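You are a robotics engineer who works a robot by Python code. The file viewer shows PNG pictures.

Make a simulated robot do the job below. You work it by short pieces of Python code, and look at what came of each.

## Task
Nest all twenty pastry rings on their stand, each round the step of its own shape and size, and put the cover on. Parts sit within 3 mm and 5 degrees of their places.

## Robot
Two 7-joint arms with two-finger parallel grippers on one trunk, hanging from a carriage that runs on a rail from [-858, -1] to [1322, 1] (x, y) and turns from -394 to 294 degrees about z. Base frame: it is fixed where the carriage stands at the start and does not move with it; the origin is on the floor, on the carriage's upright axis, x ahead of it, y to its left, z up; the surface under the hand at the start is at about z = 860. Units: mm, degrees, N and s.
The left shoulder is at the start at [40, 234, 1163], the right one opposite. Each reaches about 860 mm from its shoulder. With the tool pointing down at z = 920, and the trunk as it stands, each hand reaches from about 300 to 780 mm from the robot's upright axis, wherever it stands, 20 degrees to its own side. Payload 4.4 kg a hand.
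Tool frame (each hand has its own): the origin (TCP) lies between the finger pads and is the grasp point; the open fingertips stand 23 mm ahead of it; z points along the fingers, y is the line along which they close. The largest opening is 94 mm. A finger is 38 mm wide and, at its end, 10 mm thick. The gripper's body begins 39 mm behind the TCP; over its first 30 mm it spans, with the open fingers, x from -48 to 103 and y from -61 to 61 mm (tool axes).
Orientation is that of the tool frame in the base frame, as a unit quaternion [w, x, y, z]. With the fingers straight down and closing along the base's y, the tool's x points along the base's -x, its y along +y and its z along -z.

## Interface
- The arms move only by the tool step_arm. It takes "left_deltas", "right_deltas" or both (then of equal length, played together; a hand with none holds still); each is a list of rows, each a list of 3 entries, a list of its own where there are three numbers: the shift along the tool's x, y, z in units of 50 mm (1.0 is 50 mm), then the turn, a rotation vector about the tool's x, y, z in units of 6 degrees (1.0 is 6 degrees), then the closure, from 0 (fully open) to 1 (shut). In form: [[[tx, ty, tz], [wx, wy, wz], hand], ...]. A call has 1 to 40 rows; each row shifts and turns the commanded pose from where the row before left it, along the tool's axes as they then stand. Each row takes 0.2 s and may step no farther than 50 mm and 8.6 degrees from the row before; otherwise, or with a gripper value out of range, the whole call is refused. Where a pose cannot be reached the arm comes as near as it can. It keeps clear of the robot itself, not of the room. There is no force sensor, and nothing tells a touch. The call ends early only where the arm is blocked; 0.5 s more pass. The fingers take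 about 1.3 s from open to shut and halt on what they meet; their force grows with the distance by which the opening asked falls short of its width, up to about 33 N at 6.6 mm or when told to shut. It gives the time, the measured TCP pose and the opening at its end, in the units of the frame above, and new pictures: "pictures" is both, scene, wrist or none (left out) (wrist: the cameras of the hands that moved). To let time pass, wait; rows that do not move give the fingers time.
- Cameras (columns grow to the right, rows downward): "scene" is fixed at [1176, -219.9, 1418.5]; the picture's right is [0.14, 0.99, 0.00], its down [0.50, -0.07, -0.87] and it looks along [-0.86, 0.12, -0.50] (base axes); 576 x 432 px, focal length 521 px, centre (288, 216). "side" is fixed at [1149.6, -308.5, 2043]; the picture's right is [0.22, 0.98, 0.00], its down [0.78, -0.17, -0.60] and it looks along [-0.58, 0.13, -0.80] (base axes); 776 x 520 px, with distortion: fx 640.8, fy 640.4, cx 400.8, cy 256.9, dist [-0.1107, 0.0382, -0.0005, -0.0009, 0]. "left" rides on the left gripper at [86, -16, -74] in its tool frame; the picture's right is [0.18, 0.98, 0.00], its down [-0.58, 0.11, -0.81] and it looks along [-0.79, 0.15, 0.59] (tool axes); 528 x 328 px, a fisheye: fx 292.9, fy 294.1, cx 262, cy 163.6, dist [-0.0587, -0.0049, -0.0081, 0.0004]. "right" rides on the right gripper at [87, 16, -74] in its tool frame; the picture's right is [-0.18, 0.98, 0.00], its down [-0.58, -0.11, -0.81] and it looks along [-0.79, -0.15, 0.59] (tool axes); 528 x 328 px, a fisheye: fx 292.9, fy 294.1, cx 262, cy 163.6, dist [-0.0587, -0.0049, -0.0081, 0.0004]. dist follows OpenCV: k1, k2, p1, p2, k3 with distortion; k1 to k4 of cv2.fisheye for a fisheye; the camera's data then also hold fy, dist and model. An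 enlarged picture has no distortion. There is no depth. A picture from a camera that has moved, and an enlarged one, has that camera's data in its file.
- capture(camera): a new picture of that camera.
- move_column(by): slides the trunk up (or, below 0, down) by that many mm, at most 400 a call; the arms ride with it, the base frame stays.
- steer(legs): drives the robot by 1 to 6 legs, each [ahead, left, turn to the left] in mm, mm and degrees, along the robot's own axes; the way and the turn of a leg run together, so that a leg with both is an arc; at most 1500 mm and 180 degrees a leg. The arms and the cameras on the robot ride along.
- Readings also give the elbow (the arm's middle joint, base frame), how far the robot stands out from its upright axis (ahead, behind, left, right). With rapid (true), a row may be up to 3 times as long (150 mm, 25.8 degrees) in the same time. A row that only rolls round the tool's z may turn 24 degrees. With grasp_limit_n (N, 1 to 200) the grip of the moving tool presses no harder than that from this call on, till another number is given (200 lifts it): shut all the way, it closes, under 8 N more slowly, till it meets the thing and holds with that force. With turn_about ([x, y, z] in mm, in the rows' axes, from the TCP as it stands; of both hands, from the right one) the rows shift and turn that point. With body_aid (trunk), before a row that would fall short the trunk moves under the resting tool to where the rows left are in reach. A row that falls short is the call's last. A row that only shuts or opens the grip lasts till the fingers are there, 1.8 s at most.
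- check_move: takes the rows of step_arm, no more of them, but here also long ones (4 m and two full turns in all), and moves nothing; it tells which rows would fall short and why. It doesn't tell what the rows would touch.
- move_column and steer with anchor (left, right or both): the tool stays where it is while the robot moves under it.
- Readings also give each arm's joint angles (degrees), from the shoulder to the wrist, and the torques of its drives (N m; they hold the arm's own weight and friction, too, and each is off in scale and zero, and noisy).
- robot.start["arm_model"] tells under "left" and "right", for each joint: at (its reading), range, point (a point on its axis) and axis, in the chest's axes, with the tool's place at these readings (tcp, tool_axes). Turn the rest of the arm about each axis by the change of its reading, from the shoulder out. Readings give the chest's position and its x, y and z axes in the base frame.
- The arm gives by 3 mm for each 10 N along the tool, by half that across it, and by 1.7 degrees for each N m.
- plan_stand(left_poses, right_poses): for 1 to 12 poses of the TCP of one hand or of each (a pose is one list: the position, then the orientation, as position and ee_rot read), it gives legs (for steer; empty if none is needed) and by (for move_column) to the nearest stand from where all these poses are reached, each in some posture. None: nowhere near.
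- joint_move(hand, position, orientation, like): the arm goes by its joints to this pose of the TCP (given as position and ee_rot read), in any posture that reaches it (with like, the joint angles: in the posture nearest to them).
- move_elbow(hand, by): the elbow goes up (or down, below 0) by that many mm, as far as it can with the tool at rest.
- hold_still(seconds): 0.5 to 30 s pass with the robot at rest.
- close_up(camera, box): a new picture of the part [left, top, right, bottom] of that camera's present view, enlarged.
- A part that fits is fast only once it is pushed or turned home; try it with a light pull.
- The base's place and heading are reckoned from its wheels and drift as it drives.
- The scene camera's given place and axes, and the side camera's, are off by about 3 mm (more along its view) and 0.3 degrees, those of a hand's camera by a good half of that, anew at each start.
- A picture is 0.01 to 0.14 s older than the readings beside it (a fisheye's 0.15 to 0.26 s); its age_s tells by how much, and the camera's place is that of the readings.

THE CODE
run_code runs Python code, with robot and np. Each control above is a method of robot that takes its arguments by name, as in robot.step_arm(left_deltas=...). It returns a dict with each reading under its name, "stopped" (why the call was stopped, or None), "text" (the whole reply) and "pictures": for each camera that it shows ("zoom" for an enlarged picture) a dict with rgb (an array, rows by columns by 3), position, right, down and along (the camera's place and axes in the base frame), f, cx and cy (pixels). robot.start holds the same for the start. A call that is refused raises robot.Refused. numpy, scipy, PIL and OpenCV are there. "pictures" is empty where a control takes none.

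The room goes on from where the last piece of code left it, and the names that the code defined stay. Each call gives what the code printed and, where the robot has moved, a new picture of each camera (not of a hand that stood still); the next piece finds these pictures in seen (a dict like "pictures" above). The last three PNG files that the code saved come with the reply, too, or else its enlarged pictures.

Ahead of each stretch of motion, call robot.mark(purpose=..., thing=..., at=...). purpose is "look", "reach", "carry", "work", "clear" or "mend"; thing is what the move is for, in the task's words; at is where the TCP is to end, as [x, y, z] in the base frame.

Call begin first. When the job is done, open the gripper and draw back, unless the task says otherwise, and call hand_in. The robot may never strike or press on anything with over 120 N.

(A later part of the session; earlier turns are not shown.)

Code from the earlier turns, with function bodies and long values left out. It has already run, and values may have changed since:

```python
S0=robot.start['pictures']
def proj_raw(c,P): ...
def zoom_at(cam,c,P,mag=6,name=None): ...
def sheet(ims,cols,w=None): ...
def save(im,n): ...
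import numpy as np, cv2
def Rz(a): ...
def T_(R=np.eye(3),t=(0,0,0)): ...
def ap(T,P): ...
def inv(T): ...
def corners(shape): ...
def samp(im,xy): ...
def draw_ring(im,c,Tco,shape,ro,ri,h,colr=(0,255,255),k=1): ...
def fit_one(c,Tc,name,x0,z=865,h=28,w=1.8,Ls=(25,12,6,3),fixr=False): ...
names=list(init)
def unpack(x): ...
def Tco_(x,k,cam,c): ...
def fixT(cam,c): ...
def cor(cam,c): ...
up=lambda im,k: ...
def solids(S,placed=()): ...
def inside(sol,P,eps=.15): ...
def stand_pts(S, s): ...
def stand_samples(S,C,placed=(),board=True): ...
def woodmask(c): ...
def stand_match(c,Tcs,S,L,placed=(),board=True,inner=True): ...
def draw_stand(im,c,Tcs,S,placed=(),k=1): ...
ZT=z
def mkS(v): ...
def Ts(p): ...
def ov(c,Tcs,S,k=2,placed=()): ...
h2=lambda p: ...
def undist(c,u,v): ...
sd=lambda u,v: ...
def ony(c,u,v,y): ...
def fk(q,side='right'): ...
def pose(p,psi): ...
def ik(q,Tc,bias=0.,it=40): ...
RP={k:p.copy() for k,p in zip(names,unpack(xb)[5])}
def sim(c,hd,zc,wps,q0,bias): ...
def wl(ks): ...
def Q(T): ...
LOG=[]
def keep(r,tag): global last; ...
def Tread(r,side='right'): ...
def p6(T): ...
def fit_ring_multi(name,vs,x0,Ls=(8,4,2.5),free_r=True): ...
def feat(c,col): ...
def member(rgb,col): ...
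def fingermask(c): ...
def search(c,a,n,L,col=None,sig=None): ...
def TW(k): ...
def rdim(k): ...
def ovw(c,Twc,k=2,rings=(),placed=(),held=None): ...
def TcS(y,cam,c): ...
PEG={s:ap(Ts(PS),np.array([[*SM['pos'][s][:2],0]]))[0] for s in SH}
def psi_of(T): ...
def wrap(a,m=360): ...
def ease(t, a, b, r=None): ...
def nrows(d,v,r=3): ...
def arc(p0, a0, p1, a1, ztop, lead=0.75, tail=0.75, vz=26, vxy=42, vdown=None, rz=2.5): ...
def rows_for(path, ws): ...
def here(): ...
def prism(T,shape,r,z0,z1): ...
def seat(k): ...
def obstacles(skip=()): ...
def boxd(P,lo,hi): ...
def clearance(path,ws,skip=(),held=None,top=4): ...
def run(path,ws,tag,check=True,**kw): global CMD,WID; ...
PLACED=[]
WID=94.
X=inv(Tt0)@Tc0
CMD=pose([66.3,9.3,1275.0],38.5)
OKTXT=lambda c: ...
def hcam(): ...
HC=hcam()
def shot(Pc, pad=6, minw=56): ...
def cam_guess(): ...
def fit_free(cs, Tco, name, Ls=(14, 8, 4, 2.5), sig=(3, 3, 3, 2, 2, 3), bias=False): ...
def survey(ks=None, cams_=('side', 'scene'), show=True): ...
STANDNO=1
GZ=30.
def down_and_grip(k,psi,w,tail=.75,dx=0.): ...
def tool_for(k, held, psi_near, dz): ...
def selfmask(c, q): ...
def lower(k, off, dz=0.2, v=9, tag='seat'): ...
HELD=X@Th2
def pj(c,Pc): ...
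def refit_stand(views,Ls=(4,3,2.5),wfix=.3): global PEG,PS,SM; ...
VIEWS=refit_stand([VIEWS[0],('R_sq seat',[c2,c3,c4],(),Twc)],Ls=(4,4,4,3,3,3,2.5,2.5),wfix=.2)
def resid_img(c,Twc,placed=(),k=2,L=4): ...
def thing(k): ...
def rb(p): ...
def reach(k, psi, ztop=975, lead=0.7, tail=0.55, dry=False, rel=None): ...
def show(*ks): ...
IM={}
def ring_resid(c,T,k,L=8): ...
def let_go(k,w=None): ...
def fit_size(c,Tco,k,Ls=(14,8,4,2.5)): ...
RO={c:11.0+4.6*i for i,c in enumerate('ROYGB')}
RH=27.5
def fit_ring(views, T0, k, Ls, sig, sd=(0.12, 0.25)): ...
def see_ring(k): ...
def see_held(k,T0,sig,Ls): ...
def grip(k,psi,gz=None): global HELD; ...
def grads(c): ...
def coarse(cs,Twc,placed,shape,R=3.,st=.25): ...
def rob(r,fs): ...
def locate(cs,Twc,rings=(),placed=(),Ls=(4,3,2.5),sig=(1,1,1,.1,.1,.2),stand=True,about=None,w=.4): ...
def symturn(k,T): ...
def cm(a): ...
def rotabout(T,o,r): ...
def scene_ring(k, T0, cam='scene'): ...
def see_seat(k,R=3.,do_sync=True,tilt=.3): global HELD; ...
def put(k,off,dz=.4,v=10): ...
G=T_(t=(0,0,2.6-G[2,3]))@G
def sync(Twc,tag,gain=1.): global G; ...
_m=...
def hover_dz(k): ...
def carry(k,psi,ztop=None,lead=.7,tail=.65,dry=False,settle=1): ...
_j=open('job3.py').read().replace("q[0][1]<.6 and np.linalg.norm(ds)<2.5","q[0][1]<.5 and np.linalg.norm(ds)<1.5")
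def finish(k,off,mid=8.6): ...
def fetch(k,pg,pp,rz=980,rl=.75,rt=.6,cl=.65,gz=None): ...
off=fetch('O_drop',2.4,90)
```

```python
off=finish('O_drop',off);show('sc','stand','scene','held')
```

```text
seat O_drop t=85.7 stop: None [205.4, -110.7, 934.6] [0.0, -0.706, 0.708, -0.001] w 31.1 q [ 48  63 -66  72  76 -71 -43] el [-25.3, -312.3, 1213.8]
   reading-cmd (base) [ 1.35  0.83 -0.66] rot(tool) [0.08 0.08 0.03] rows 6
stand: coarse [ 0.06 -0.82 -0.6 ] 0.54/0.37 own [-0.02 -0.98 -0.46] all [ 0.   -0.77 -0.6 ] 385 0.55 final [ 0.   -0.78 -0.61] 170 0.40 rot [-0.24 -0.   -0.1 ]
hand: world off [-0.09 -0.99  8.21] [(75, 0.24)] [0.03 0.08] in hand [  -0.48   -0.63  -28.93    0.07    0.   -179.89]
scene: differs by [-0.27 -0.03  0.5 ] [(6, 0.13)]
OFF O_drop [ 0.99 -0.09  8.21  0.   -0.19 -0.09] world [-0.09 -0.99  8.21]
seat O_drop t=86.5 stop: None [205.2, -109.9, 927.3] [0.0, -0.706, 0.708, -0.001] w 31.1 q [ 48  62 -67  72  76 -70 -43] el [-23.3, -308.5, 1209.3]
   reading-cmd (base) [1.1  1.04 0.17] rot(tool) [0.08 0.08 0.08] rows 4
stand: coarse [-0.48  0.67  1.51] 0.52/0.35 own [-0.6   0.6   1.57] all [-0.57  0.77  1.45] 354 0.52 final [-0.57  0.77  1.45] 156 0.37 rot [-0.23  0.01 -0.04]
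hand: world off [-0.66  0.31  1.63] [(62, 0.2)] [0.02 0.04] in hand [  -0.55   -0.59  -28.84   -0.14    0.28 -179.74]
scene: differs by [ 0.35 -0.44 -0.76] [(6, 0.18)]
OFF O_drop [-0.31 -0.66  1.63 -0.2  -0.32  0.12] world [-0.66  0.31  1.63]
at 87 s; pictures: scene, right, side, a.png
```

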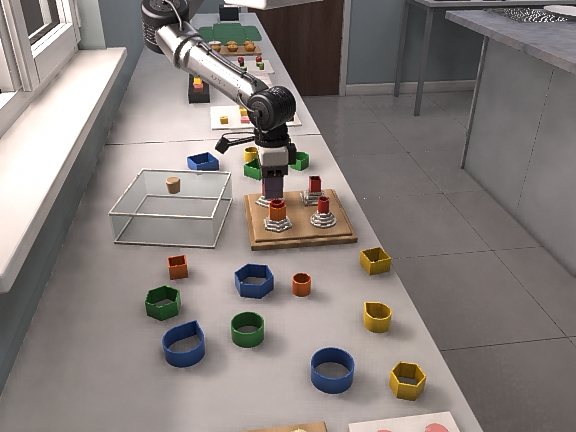

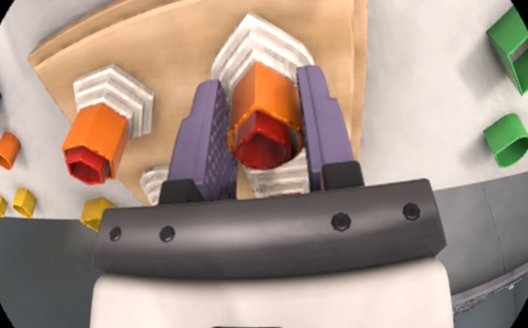

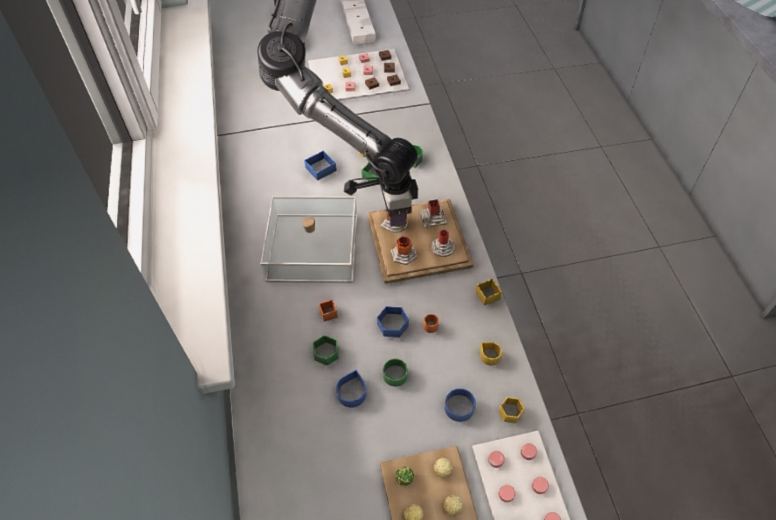

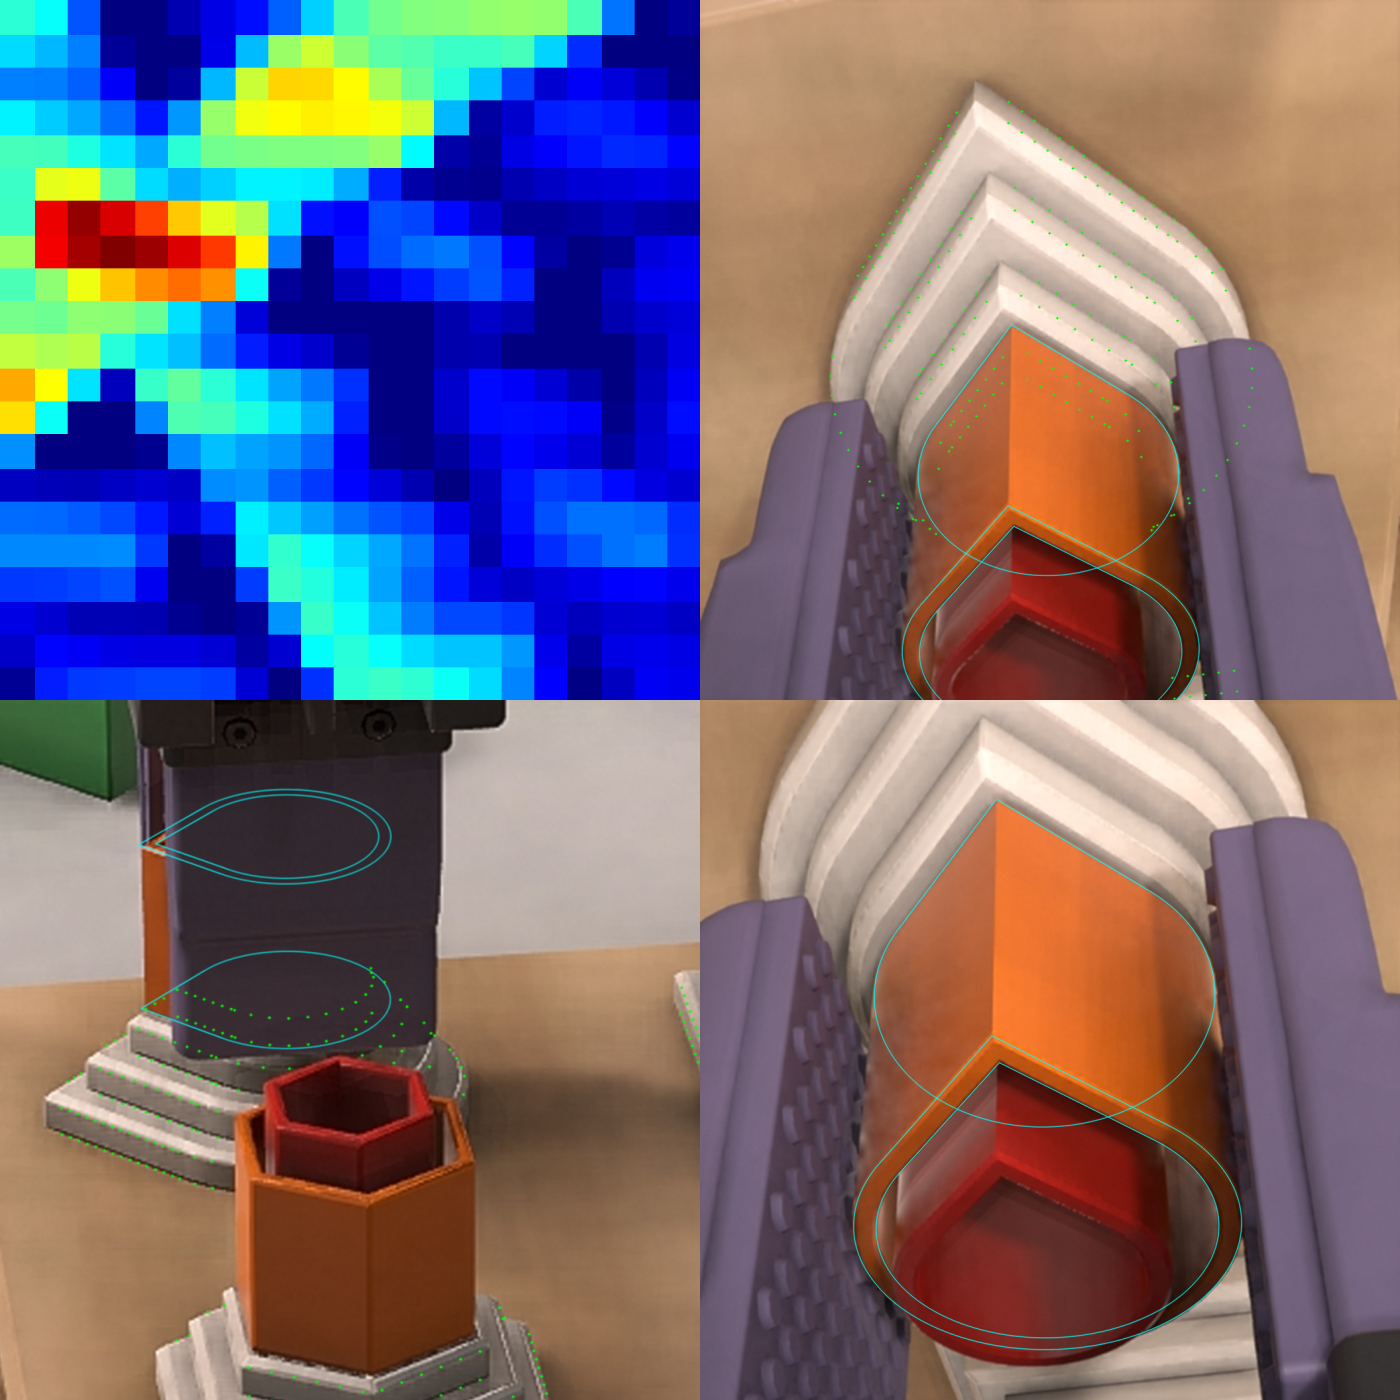

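```python
def rise(z=990,psi=None,dxy=(0,0),w=None):
    p0,a0=here();a1=a0 if psi is None else psi
    path=arc(p0,a0,[p0[0]+dxy[0],p0[1]+dxy[1],z],a1,z,lead=.7)
    ws=np.where(np.arange(len(path))>=4,w or WID,WID).astype(float);cl=clearance(path,ws);print('clear',cl);assert cl[0][1][0]>3.5
    return run(path,ws,'rise')
def drive(dx):
    global CMD,STANDNO
    b0=last['robot x, y, heading'];d=Rz(-b0[2])@[dx,0,0];T0=Tread(last)
    r=keep(robot.steer(legs=[[float(d[0]),float(d[1]),0]]),'steer');b1=r['robot x, y, heading'];print(b0,b1,r['chest position'],r['chest axes'][0])
    assert not r['stopped'],r['text']
    CMD=T_(Rz(b1[2]),(b1[0],b1[1],0))@inv(T_(Rz(b0[2]),(b0[0],b0[1],0)))@CMD;STANDNO+=1
    print('reading-cmd',Tread(r)[:3,3]-CMD[:3,3],wrap(psi_of(Tread(r))-psi_of(CMD)))
def relocate(ks):
    # after a drive: find the hand again from the rings it sees
    global G
    Tg=cam_guess();cs=[];use=[]
    for k in ks:
        Pc=ap(inv(Tg)@TW(k),prism(np.eye(4),k[2:],RO[k[0]]+12,0,RH));u=proj_raw(HC,Pc).mean(0)
        if Pc[:,2].min()>30 and 25<u[0]<500 and 5<u[1]<165: cs.append(shot(Pc));use.append(k)
    T=Tg
    for Ls,sg in(((50,30,18),(8,8,.5,.02,.02,.6)),((10,5,3,2.5),(3,3,.7,.1,.1,.4))):
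        T,n,e,sd_=locate(cs,T,rings=use,Ls=Ls,sig=sg,stand=False)
    print('relocate',use,n,'%.2f'%e,(T@inv(X))[:3,3]-(G@CMD)[:3,3],p6(T@inv(Tg))[3:])
    IM['rel']=sheet([ovw(c,T,rings=use) for c in cs[:4]],2,500)
    assert e<1.5;sync(T,'relocate')
let_go('O_drop',w=2*RO['O']+17)
robot.mark(purpose='reach',thing=thing('O_round'),at=rb([*RP['O_round'][:2],ZT+GZ]))
rise(990,psi=45,dxy=(-60,12))
drive(342)
relocate([k for k in names if k not in PLACED]);show('rel')
```

```text
open O_drop t=87.3 stop: None [205.2, -109.8, 927.3] [0.0, -0.706, 0.708, -0.001] w 47.7 q [ 48  62 -67  72  76 -70 -43] el [-23.3, -308.5, 1209.3]
   reading-cmd (base) [1.1  1.14 0.17] rot(tool) [0.08 0.08 0.08] rows 1
clear [('O_drop', (7.3, 'tip', 2.0)), ('peg_drop', (10.4, 'tip', 0.5)), ('R_drop', (11.9, 'tip', 2.0)), ('board', (29.6, 'tip', 0.5))]
rise t=90.0 stop: None [144.7, -97.9, 986.5] [-0.002, -0.383, 0.924, 0.0] w 47.7 q [ 47  70 -65  93  76 -75  15] el [-36.9, -349.8, 1238.2]
   reading-cmd (base) [0.56 0.82 0.78] rot(tool) [-0.09  0.21 -0.23] rows 11
steer t=92.6 stop: None [488.0, -100.7, 984.9] [-0.001, -0.38, 0.925, 0.0] w 47.7 q [ 47  70 -65  93  76 -75  15] el [304.4, -354.0, 1240.1]
[-524.1, 2.1, 38.2] [-179.1, -0.3, 38.4] [-178.9, 1.0, 1333.8] [0.7858, 0.6184, 0.0]
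reading-cmd [-1.49 -1.91 -0.82] -0.3304432570994038
relocate ['O_round', 'Y_sq', 'Y_drop', 'G_round', 'B_round', 'B_drop'] 693 0.36 [ 0.97 -3.99 -1.03] [-0.25  0.04 -0.53]
at 93 s; pictures: scene, right, left, side, a.png
```

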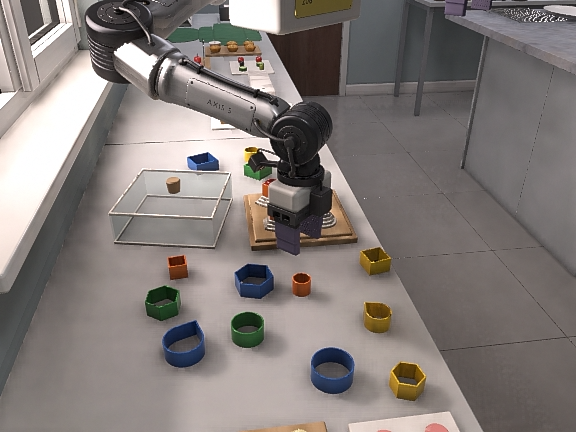

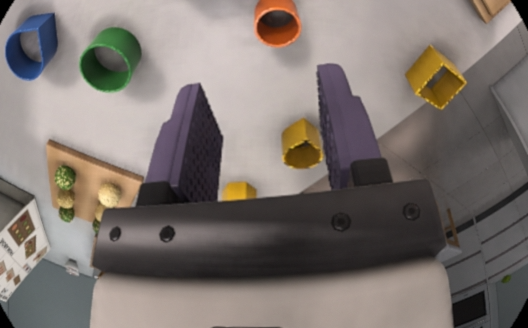

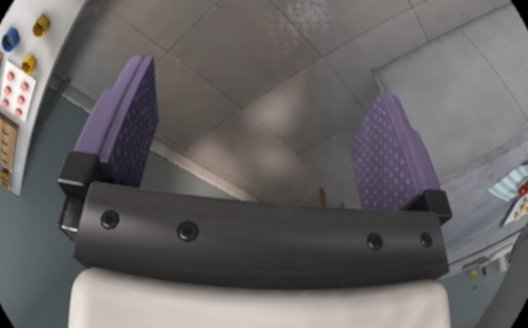

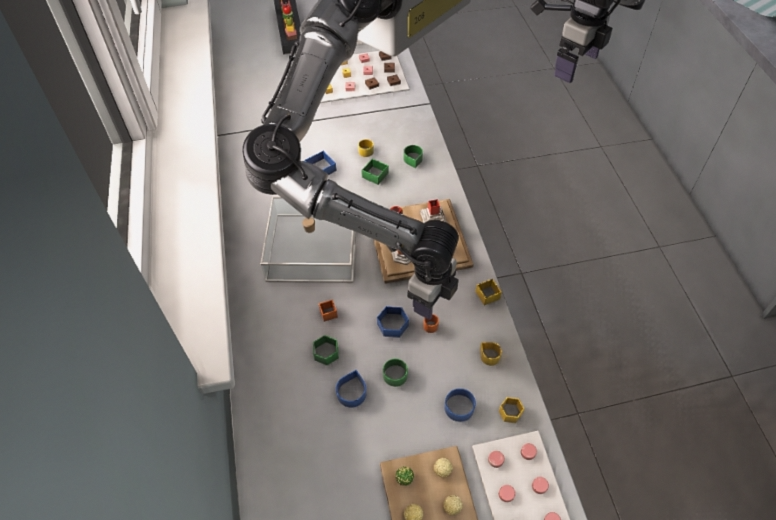

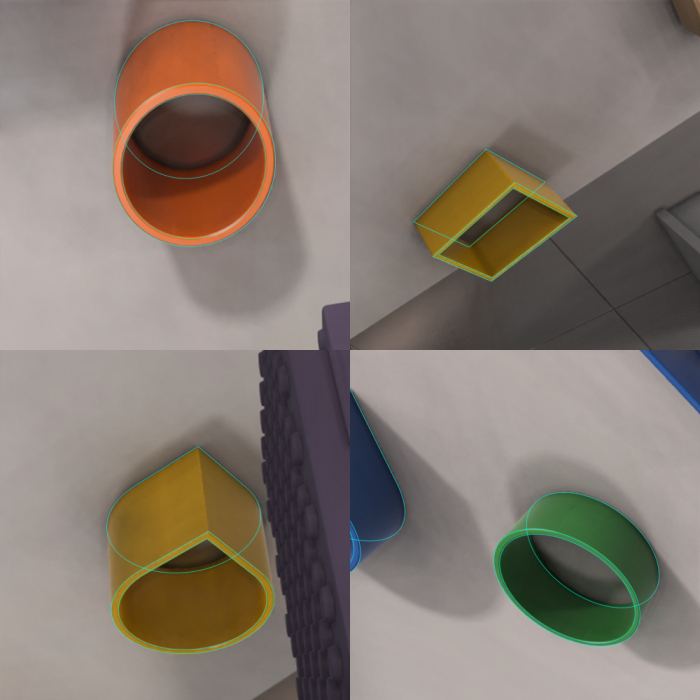

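```python
def turnG(a):
    global G
    p=(G@CMD)[:3,3];G=T_(t=p)@T_(Rz(a))@T_(t=-p)@G
turnG(-.22)
def drive(dx):
    global CMD,STANDNO
    hd=lambda r:np.degrees(np.arctan2(r['chest axes'][0][1],r['chest axes'][0][0]))
    r0=last;b0=r0['robot x, y, heading'];d=Rz(-hd(r0))@[dx,0,0]
    r=keep(robot.steer(legs=[[float(d[0]),float(d[1]),0]]),'steer');b1=r['robot x, y, heading'];print(b0,b1,hd(r0),hd(r))
    assert not r['stopped'],r['text']
    CMD=T_(Rz(hd(r)),(b1[0],0,0))@inv(T_(Rz(hd(r0)),(b0[0],0,0)))@CMD;STANDNO+=1
    print('reading-cmd',Tread(r)[:3,3]-CMD[:3,3],wrap(psi_of(Tread(r))-psi_of(CMD)))
off=fetch('O_round',15,5,rz=0,rt=.3);show('see','stand','scene','held')
```

```text
clear [('B_hex', (14.6, 'tip', 9.0)), ('O_round', (15.1, 'tip', 8.0)), ('G_round', (73.8, 'tip', 8.0)), ('Y_drop', (81.6, 'tip', 8.0))] 9
reach O_round t=94.5 stop: None [482.1, -95.8, 922.0] [-0.001, -0.13, 0.992, -0.002] w 47.7 q [ 41  66 -65  88  71 -70  44] el [302.0, -339.1, 1207.5]
   reading-cmd (base) [-0.73 -2.35  0.57] rot(tool) [0.21 0.14 0.35] rows 9
see O_round [(88, 0.22)] off(world) [-0.54  0.77 -0.74] yaw 0.0 size [-0.06 -0.09]
clear [('B_hex', (4.7, 'finger', 4.5)), ('O_round', (7.8, 'tip', 2.5)), ('board', (54.5, 'cam', 5.0))]
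grip O_round t=97.7 stop: None [482.0, -94.0, 889.1] [0.0, -0.131, 0.991, -0.003] w 31.3 q [ 39  63 -65  84  70 -67  43] el [301.6, -330.1, 1192.6]
   reading-cmd (base) [-0.1  -1.99  1.42] rot(tool) [0.34 0.05 0.22] rows 6
held O_round [(59, 0.25)] [  0.12  -0.49 -30.17   0.    -0.   -15.  ] size [-0.03 -0.03]
clear [('R_round', (7.0, 'ring', 14.0)), ('B_hex', (12.5, 'finger', 0.5)), ('peg_round', (28.5, 'ring', 14.0)), ('O_hex', (53.4, 'tip', 15.0))] 15
carry O_round t=101.3 stop: None [295.8, -20.5, 969.3] [-0.001, -0.044, 0.999, -0.001] w 31.3 q [ 39  65 -68 124  60 -81  90] el [297.7, -340.7, 1200.6]
   reading-cmd (base) [-0.36 -1.69  0.93] rot(tool) [0.11 0.12 0.24] rows 15
stand: coarse [ 0.72 -0.46 -0.49] 0.69/0.39 own [ 0.58 -0.36 -0.22] all [ 0.68 -0.13 -0.02] 244 0.60 final [ 0.69 -0.13 -0.04] 137 0.48 rot [-0.17  0.2   0.21]
hand: world off [ 0.65 -0.26 40.39] [(50, 0.31)] [-0.03 -0.01] in hand [  0.18  -0.53 -30.25   0.04  -0.02 -15.  ]
scene: differs by [-0.33 -0.4   0.43] [(41, 0.39)]
OFF O_round [ 0.33 -0.41 40.73 -0.13  0.18  0.  ] world [ 0.33 -0.41 40.73]
at 101 s; pictures: scene, right, side, a.png
```

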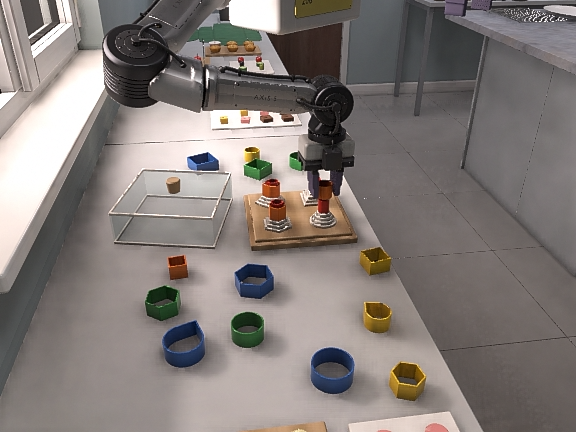

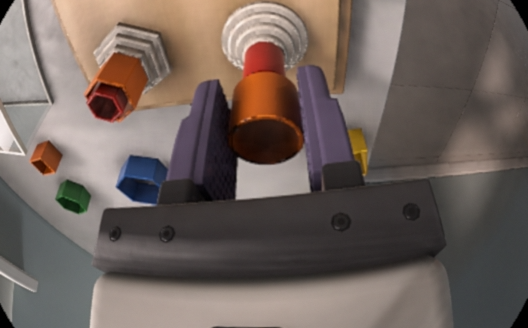

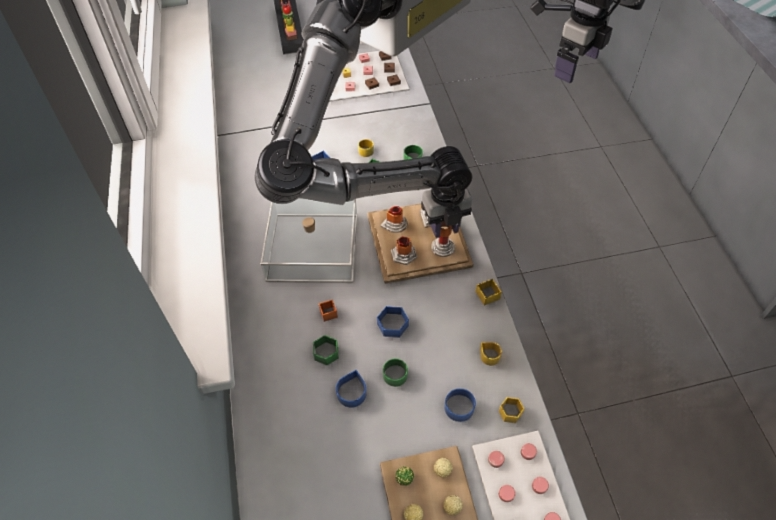

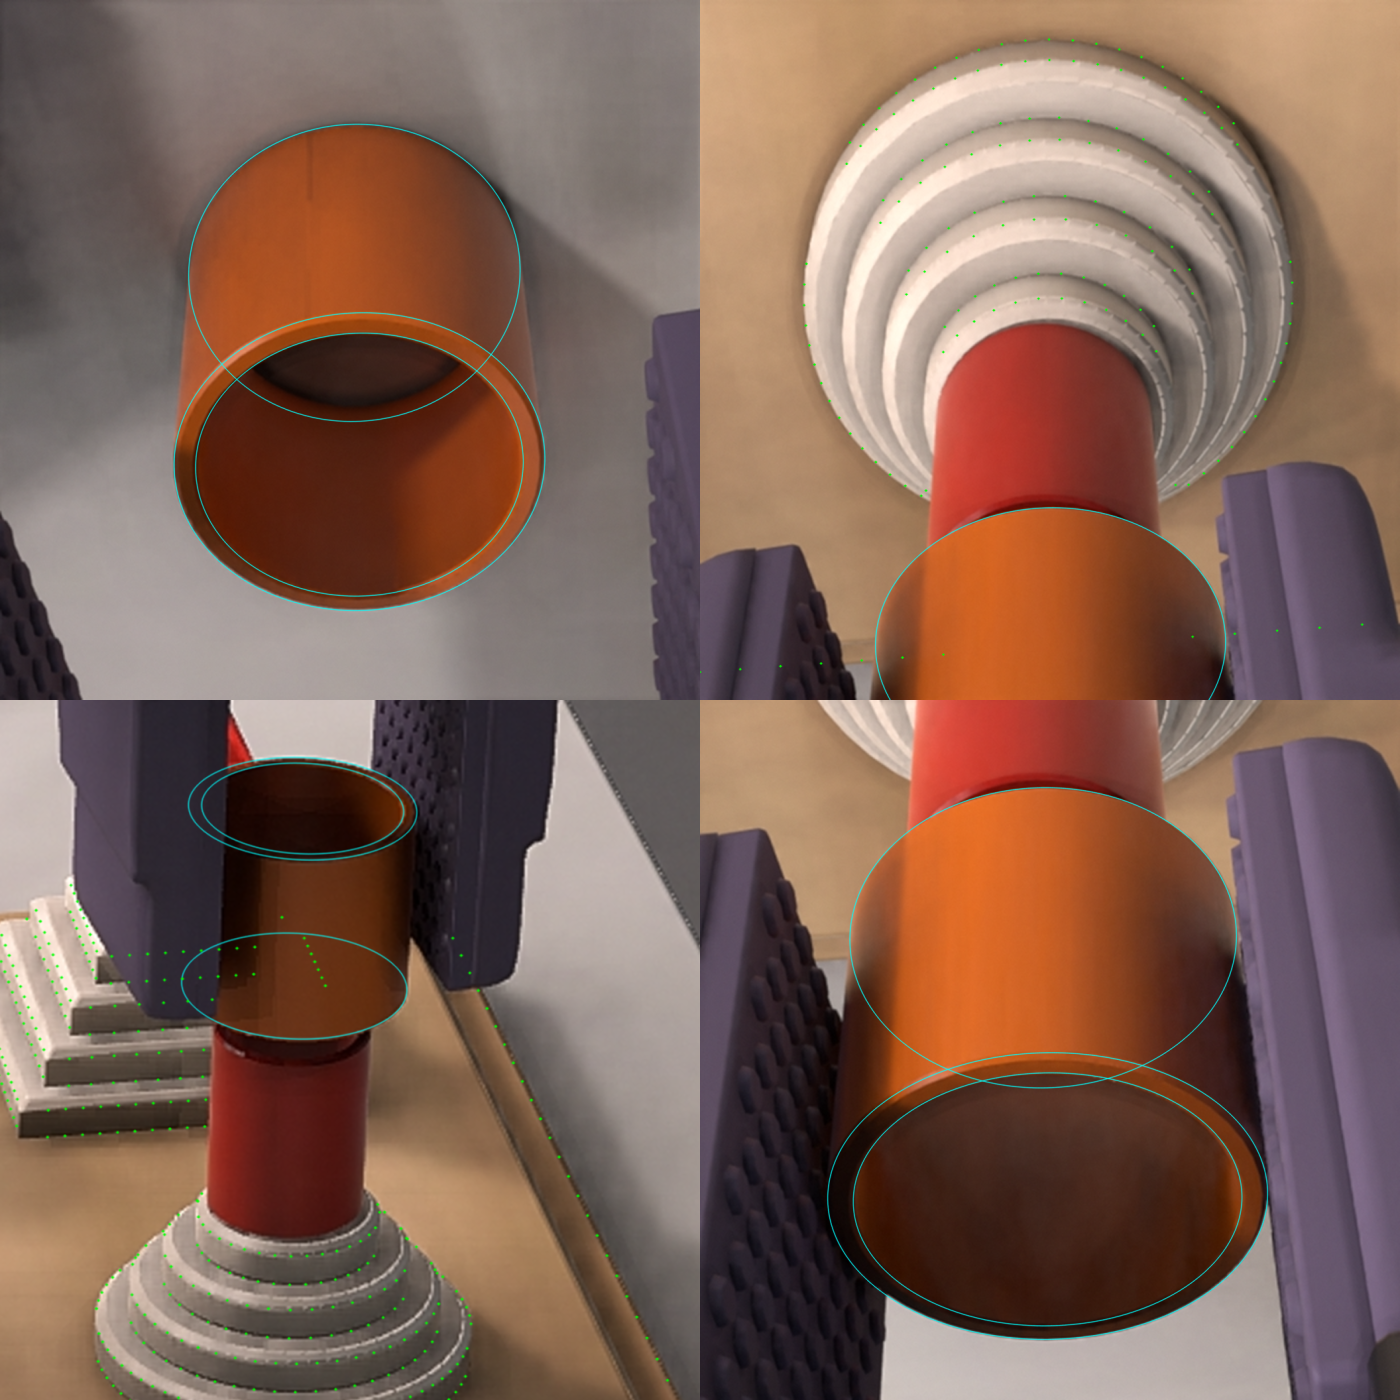

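```python
off=finish('O_round',off);IM['prev']=IM['scene']
let_go('O_round',w=2*RO['O']+17)
off=fetch('O_sq',97,90,rz=985,rt=.65,cl=.75);show('prev','see','stand','held')
```

```text
seat O_round t=102.8 stop: None [295.8, -18.6, 936.6] [-0.001, -0.044, 0.999, -0.001] w 31.3 q [ 37  63 -69 120  57 -78  89] el [295.9, -334.0, 1184.6]
   reading-cmd (base) [-0.02 -0.19  0.35] rot(tool) [0.11 0.12 0.24] rows 6
stand: coarse [-1.05  0.88  1.17] 0.52/0.32 own [-0.98  0.66  0.84] all [-0.95  0.68  0.88] 212 0.65 final [-0.94  0.69  0.85] 114 0.78 rot [-0.05  0.08  0.03]
hand: world off [-0.46  0.9   9.05] [(57, 0.19)] [-0.03 -0.01] in hand [  0.28  -0.55 -30.32   0.06  -0.04 -15.  ]
scene: differs by [ 0.31 -0.09 -0.58] [(46, 0.18)]
OFF O_round [-0.12  0.84  8.62  0.01  0.04  0.  ] world [-0.12  0.84  8.62]
seat O_round t=103.7 stop: None [296.2, -20.8, 929.4] [-0.001, -0.044, 0.999, -0.001] w 31.3 q [ 36  63 -69 119  56 -77  89] el [296.2, -335.4, 1180.8]
   reading-cmd (base) [ 0.3  -1.89  1.57] rot(tool) [0.11 0.12 0.24] rows 4
stand: coarse [-0.24 -0.59  0.87] 0.45/0.29 own [-0.33 -0.94  1.06] all [-0.15 -0.91  0.7 ] 241 0.67 final [-0.16 -0.94  0.71] 98 0.73 rot [-0.03 -0.   -0.1 ]
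hand: world off [-0.5  -0.45  1.24] [(40, 0.42)] [-0.02 -0.03] in hand [  0.3   -0.46 -30.42   0.17  -0.01 -15.  ]
scene: differs by [ 0.83  0.2  -1.34] [(32, 0.29)]
OFF O_round [-0.5  -0.45  1.24  0.13 -0.01  0.  ] world [-0.5  -0.45  1.24]
open O_round t=104.5 stop: None [296.2, -20.7, 929.4] [-0.001, -0.044, 0.999, -0.001] w 48.1 q [ 36  63 -69 119  56 -77  89] el [296.2, -335.4, 1180.8]
   reading-cmd (base) [ 0.3  -1.79  1.57] rot(tool) [0.11 0.12 0.24] rows 1
clear [('O_round', (8.4, 'tip', 0.5)), ('peg_round', (12.0, 'tip', 0.5)), ('R_round', (13.0, 'tip', 0.5)), ('O_sq', (15.1, 'tip', 20.0))] 21
reach O_sq t=108.8 stop: None [403.0, -304.7, 920.3] [0.002, 0.748, -0.663, -0.001] w 48.1 q [ 31  93 -79 100  83 -42 -48] el [239.4, -446.6, 1326.8]
   reading-cmd (base) [-1.76 -3.3   0.41] rot(tool) [-0.25  0.07  0.32] rows 21
see O_sq [(104, 0.21)] off(world) [ 1.56  0.95 -0.44] yaw 0.6 size [-0.04 -0.04]
clear [('O_sq', (7.8, 'tip', 5.0)), ('cover', (14.2, 'rail', 5.0)), ('G_hex', (23.9, 'finger', 5.0))]
grip O_sq t=111.8 stop: None [403.8, -303.3, 886.4] [0.003, 0.753, -0.658, -0.002] w 31.0 q [ 29  88 -80  96  82 -40 -49] el [247.9, -437.9, 1300.3]
   reading-cmd (base) [-1.82 -2.77 -0.05] rot(tool) [-0.41  0.05  0.13] rows 6
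held O_sq [(44, 0.78)] [  1.41  -0.67 -29.62  -0.     0.   -90.05] size [0.01 0.04]
clear [('R_sq', (7.0, 'ring', 18.0)), ('cover', (14.3, 'rail', 0.5)), ('R_hex', (27.0, 'ring', 11.5)), ('peg_sq', (28.5, 'ring', 18.0))] 19
carry O_sq t=115.7 stop: None [203.9, -21.3, 964.9] [0.002, 0.709, -0.706, 0.001] w 31.0 q [ 36  62 -73 136  51 -85  20] el [290.6, -331.5, 1178.8]
   reading-cmd (base) [ 0.09 -0.91 -1.39] rot(tool) [-0.08  0.24  0.01] rows 19
stand: coarse [-1.39  1.36 -0.25] 0.87/0.70 own [-1.35  1.13 -0.14] all [-1.22  1.1   0.17] 276 0.63 final [-1.25  1.13  0.14] 131 0.55 rot [-0.1   0.08 -0.04]
hand: world off [-1.22  1.02 41.19] [(40, 0.26)] [0.07 0.21] in hand [  1.36  -0.75 -29.07   0.02  -0.02 -89.91]
scene: differs by [0. 0. 0.] []
OFF O_sq [-1.22  1.02 41.19 -0.08  0.08  0.1 ] world [-1.22  1.02 41.19]
at 116 s; pictures: scene, right, side, a.png
```

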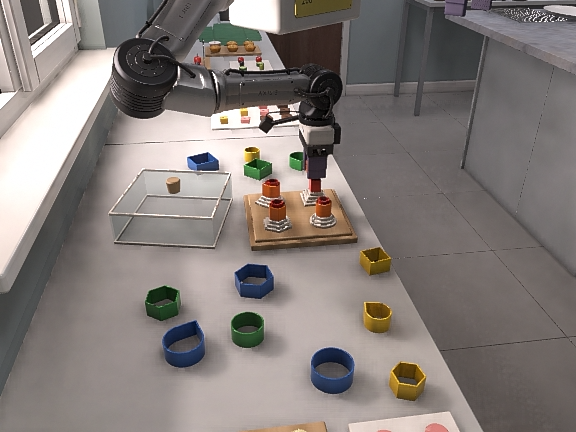

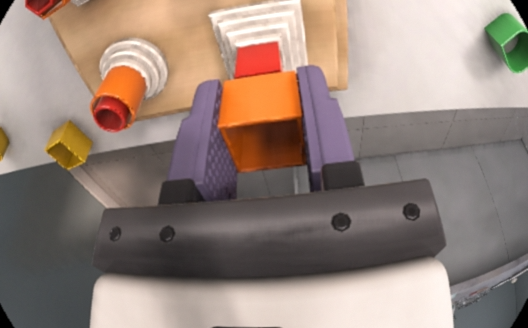

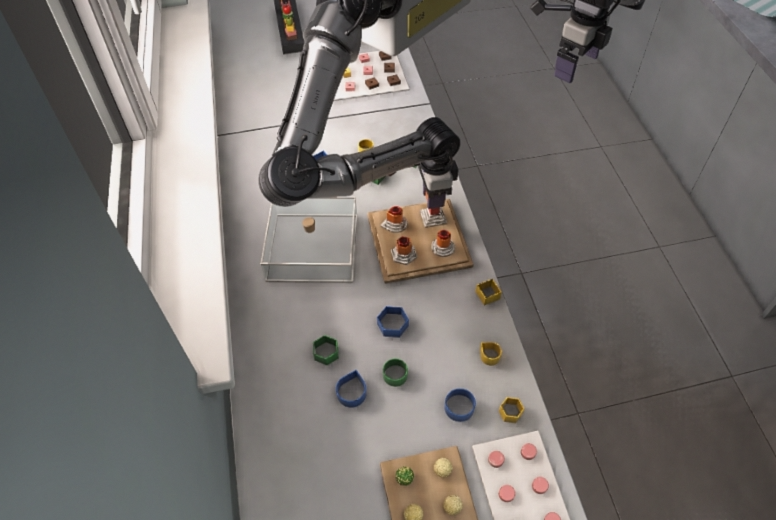

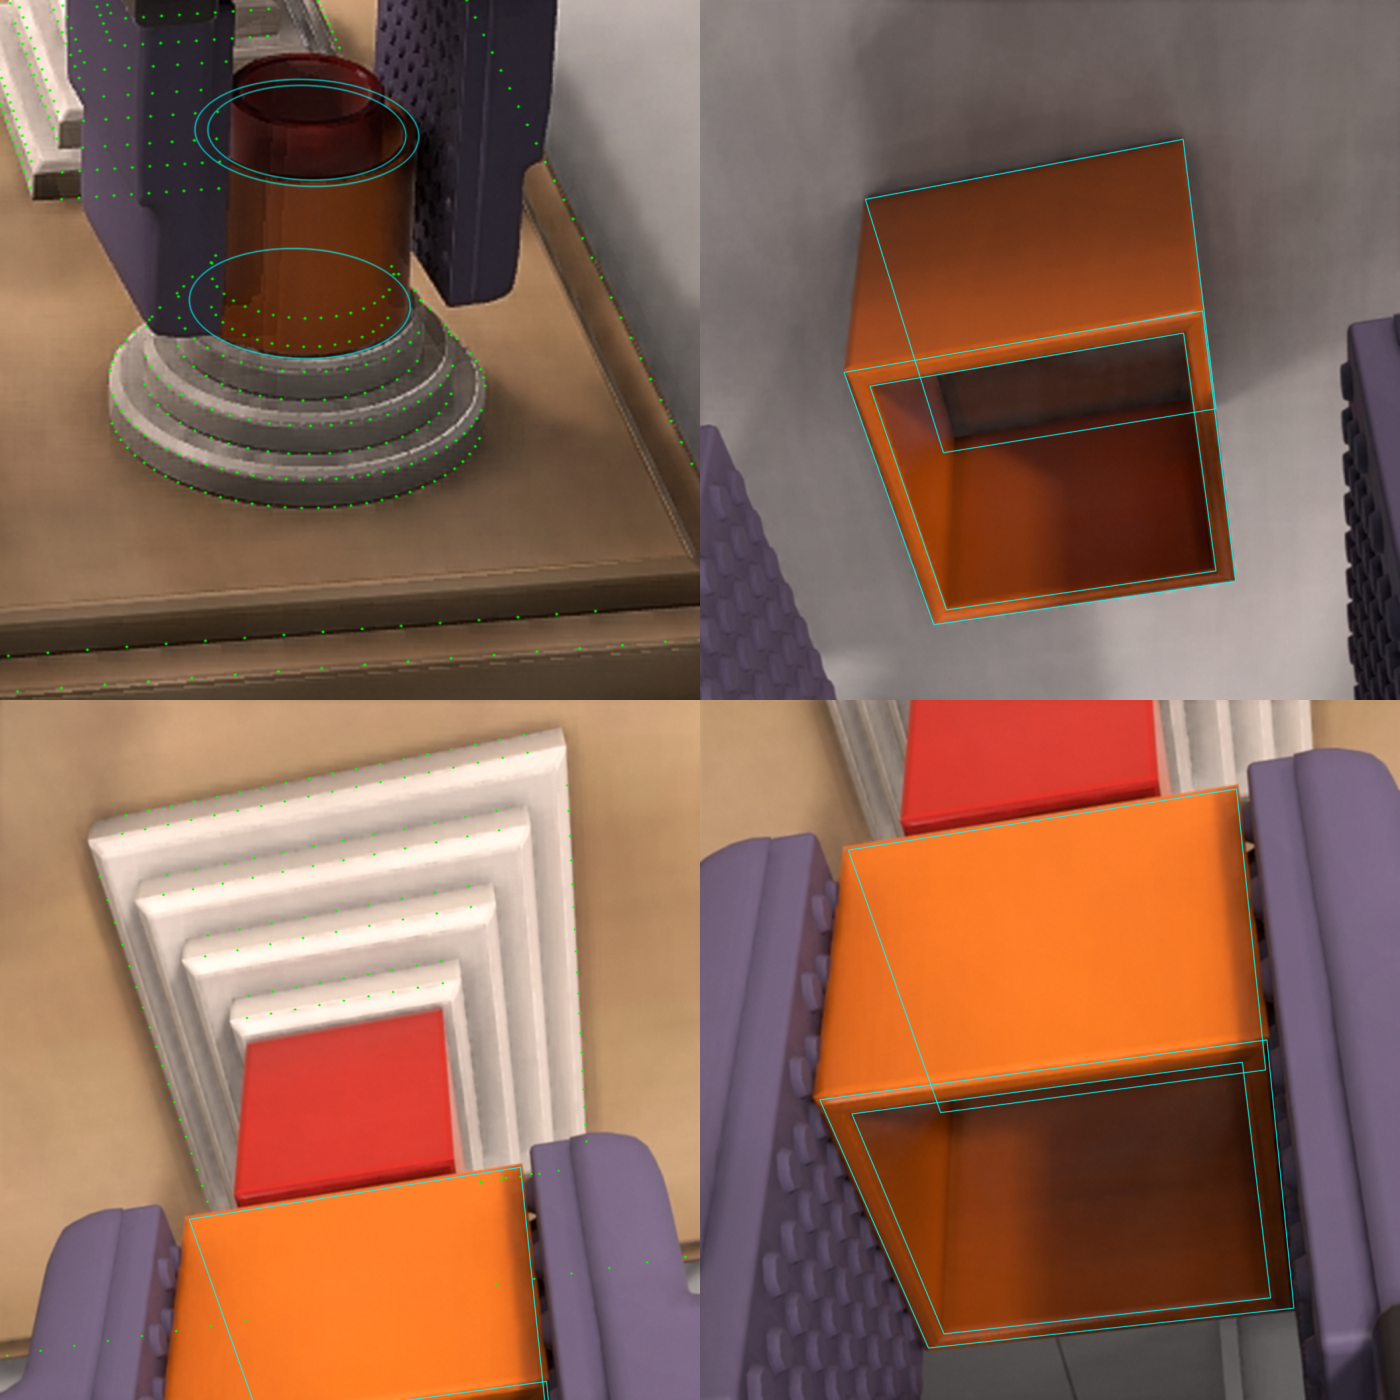

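```python
off=finish('O_sq',off);IM['prev']=IM['stand']
let_go('O_sq',w=2*RO['Y']+17)
off=fetch('Y_sq',101.7,90,rz=985,rl=.8,rt=.6,cl=.7);show('prev','see','stand','held')
```

```text
seat O_sq t=117.0 stop: None [206.3, -22.6, 935.8] [0.002, 0.708, -0.706, 0.001] w 31.0 q [ 33  61 -74 132  47 -82  18] el [286.9, -331.7, 1165.9]
   reading-cmd (base) [ 1.27 -1.19  2.1 ] rot(tool) [-0.08  0.24 -0.01] rows 6
stand: coarse [-0.62 -0.05 -0.11] 0.73/0.52 own [-0.61 -0.39 -0.25] all [-0.63 -0.61  0.14] 322 0.61 final [-0.66 -0.57  0.09] 103 0.63 rot [-0.   -0.03  0.1 ]
hand: world off [-0.6  -1.02  9.05] [(43, 0.25)] [0.08 0.2 ] in hand [  0.86  -0.76 -28.71   0.05  -0.04 -89.9 ]
scene: differs by [0. 0. 0.] []
OFF O_sq [-0.6  -1.02  9.05  0.05 -0.02  0.13] world [-0.6  -1.02  9.05]
seat O_sq t=118.8 stop: None [205.7, -22.7, 925.2] [0.003, -0.705, 0.709, 0.002] w 31.0 q [ 32  61 -75 131  46 -80  19] el [285.1, -332.1, 1164.8]
   reading-cmd (base) [ 0.31 -1.91  0.21] rot(tool) [ 0.08 -0.41  0.4 ] rows 4
stand: coarse [ 0.33  0.77 -0.36] 0.80/0.57 own [ 0.39  0.66 -0.61] all [ 0.55  0.22 -0.01] 302 0.60 final [ 0.47  0.24 -0.06] 90 1.18 rot [ 0.14  0.03 -0.19]
hand: world off [ 0.13 -0.1   0.28] [(7, 0.31)] [0. 0.] in hand [  0.86  -0.69 -28.71  -0.05  -0.14 -89.83]
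scene: differs by [0. 0. 0.] []
OFF O_sq [ 0.13 -0.1   0.28  0.2  -0.09 -0.12] world [ 0.13 -0.1   0.28]
open O_sq t=119.8 stop: None [205.8, -22.8, 926.4] [-0.002, -0.706, 0.708, -0.001] w 56.7 q [ 32  61 -75 131  46 -81  18] el [282.6, -329.9, 1161.0]
   reading-cmd (base) [ 0.41 -2.01  1.41] rot(tool) [-0.08  0.24  0.23] rows 1
clear [('O_sq', (12.5, 'tip', 0.5)), ('peg_sq', (13.0, 'tip', 0.5)), ('Y_sq', (15.1, 'tip', 16.0)), ('R_sq', (17.1, 'tip', 0.5))] 17
reach Y_sq t=123.3 stop: None [434.4, 47.0, 920.8] [0.004, 0.775, -0.632, 0.001] w 56.7 q [ 48  50 -69  89  64 -77 -27] el [324.5, -246.6, 1166.4]
   reading-cmd (base) [ 0.82 -1.48  1.07] rot(tool) [-0.28  0.38  0.37] rows 17
see Y_sq [(109, 0.22)] off(world) [-0.15  0.59  0.28] yaw 0.5 size [-0.05 -0.1 ]
clear [('Y_sq', (7.8, 'tip', 5.0)), ('board', (38.7, 'finger', 5.0)), ('O_round', (68.8, 'rail', 5.0))]
grip Y_sq t=126.3 stop: None [432.4, 46.9, 887.8] [0.003, 0.778, -0.628, 0.001] w 40.2 q [ 46  48 -70  85  63 -74 -29] el [317.3, -239.5, 1152.2]
   reading-cmd (base) [-0.35 -2.02  0.79] rot(tool) [-0.2   0.3   0.26] rows 6
held Y_sq [(97, 0.43)] [  0.4   -0.58 -29.25   0.05  -0.05 -89.79] size [0.01 0.1 ]
clear [('R_sq', (7.0, 'ring', 16.0)), ('O_sq', (13.0, 'ring', 16.0)), ('R_round', (27.0, 'ring', 10.0)), ('peg_sq', (28.5, 'ring', 16.0))] 16
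carry Y_sq t=129.7 stop: None [204.5, -22.1, 966.8] [-0.001, -0.707, 0.707, -0.001] w 40.1 q [ 36  63 -73 136  50 -85  20] el [291.5, -332.9, 1177.9]
   reading-cmd (base) [-0.85 -1.94  1.05] rot(tool) [-0.    0.16  0.06] rows 16
stand: coarse [-0.94 -0.7  -0.51] 0.95/0.74 own [-0.96 -0.9  -0.35] all [-0.9  -1.03  0.16] 252 0.55 final [-0.95 -1.    0.11] 107 0.53 rot [-0.09  0.01  0.03]
hand: world off [-0.9  -0.99 46.68] [(92, 0.2)] [-0.02 -0.01] in hand [  0.46  -0.63 -29.18   0.11  -0.1  -89.85]
scene: differs by [-0.1  -0.74 -0.1 ] [(18, 0.07)]
OFF Y_sq [-0.92 -1.44 46.8   0.04  0.01 -0.02] world [-0.92 -1.44 46.8 ]
at 130 s; pictures: scene, right, side, a.png
```

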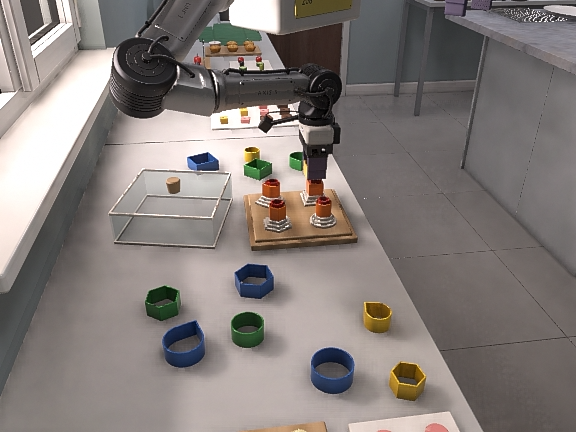

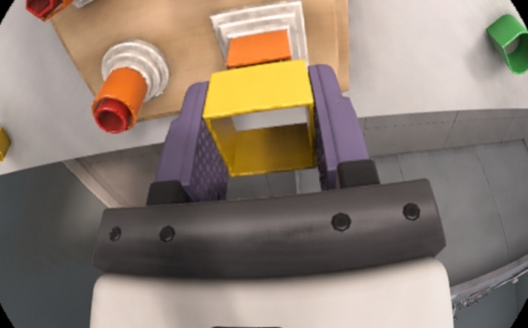

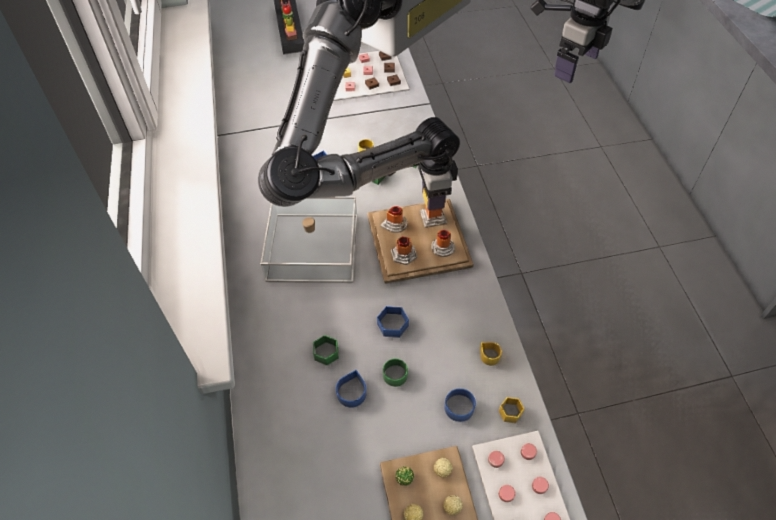

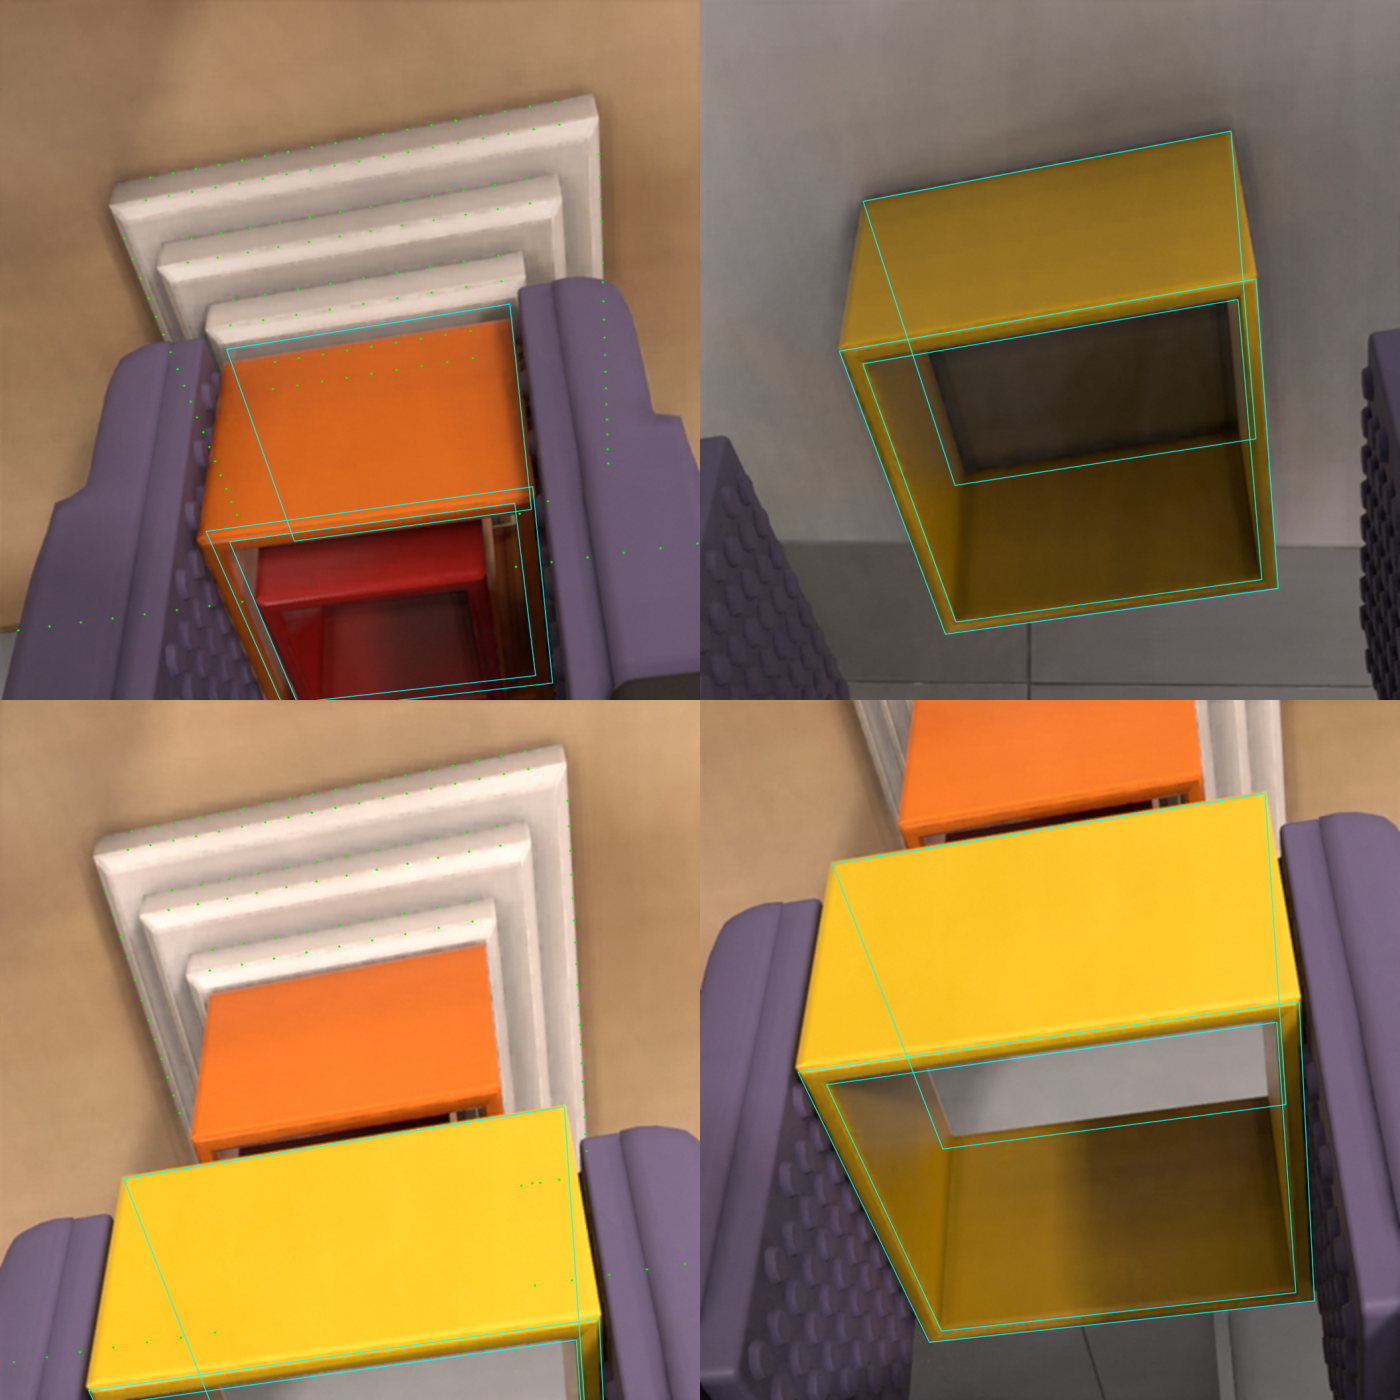

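```python
t,cs,pl,Twc=VIEWS[-1]
def check_placed(ks,cams_=('scene',),k_=3):
    ims=[]
    for sh in sorted({k[2:] for k in ks}):
        for cam in cams_:
            c=zoom_at(cam,S0[cam],PEG[sh]+[0,0,25]);Tz=fixT(cam,c);im=up(c['rgb'],k_).copy()
            for k in ks:
                if k[2:]==sh:
                    cs_=corners(sh);u=(pj(c,ap(inv(Tz)@seat(k),np.c_[cs_*RO[k[0]],np.full(len(cs_),RH)]))+.5)*k_-.5
                    cv2.polylines(im,[np.round(u*16).astype(np.int32)],True,(0,255,255),1,cv2.LINE_AA,4)
            u=pj(c,ap(inv(Tz),PEG[sh][None]+[0,0,25]))[0]*k_;ims.append(cv2.getRectSubPix(im,(700,700),tuple(map(float,u))))
    return ims
im=up(cs[0]['rgb'],2).copy();draw_ring(im,cs[0],inv(Twc)@seat('O_sq'),'sq',*rdim('O_sq'),k=2)
ims=check_placed(PLACED)
save(sheet([im,ims[3],ims[2],ims[0]],2,700),'a')
print(LOG[-5][1]['text'])
```

```text
time: 118.8
left_position: [178.5, 272.8, 1275.4]
left_ee_rot: [0.0, -0.327, 0.945, 0.0]
left_gripper_width: 94.0
left_joint angles: [82.5, 12.2, -64.0, 103.0, 87.9, -115.3, 88.7]
left_joint torques: [22.49, -1.85, 10.68, -0.52, 0.08, -0.43, -0.11]
left_elbow: [-33.4, 479.1, 1302.0]
right_position: [205.7, -22.7, 925.2]
right_ee_rot: [0.003, -0.705, 0.709, 0.002]
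right_gripper_width: 31.0
right_joint angles: [32.2, 60.9, -74.8, 131.1, 45.8, -80.5, 18.6]
right_joint torques: [7.3, 10.07, 4.87, 3.68, 0.35, -0.47, -0.04]
right_elbow: [285.1, -332.1, 1164.8]
right joints allow a turn about the tool's z of: [200.0, -220.0]
trunk travel left (down, up): [-471.0, 299.0]
robot x, y, heading: [-178.8, -0.3, 38.4]
stands out: [498.0, 94.0, 353.0, 617.0]
chest position: [-179.2, 0.6, 1334.7]
chest axes: [[0.7857, 0.6186, 0.0002], [-0.6186, 0.7857, 0.0003], [0.0, -0.0003, 1.0]]
at 130 s; pictures: a.png
```

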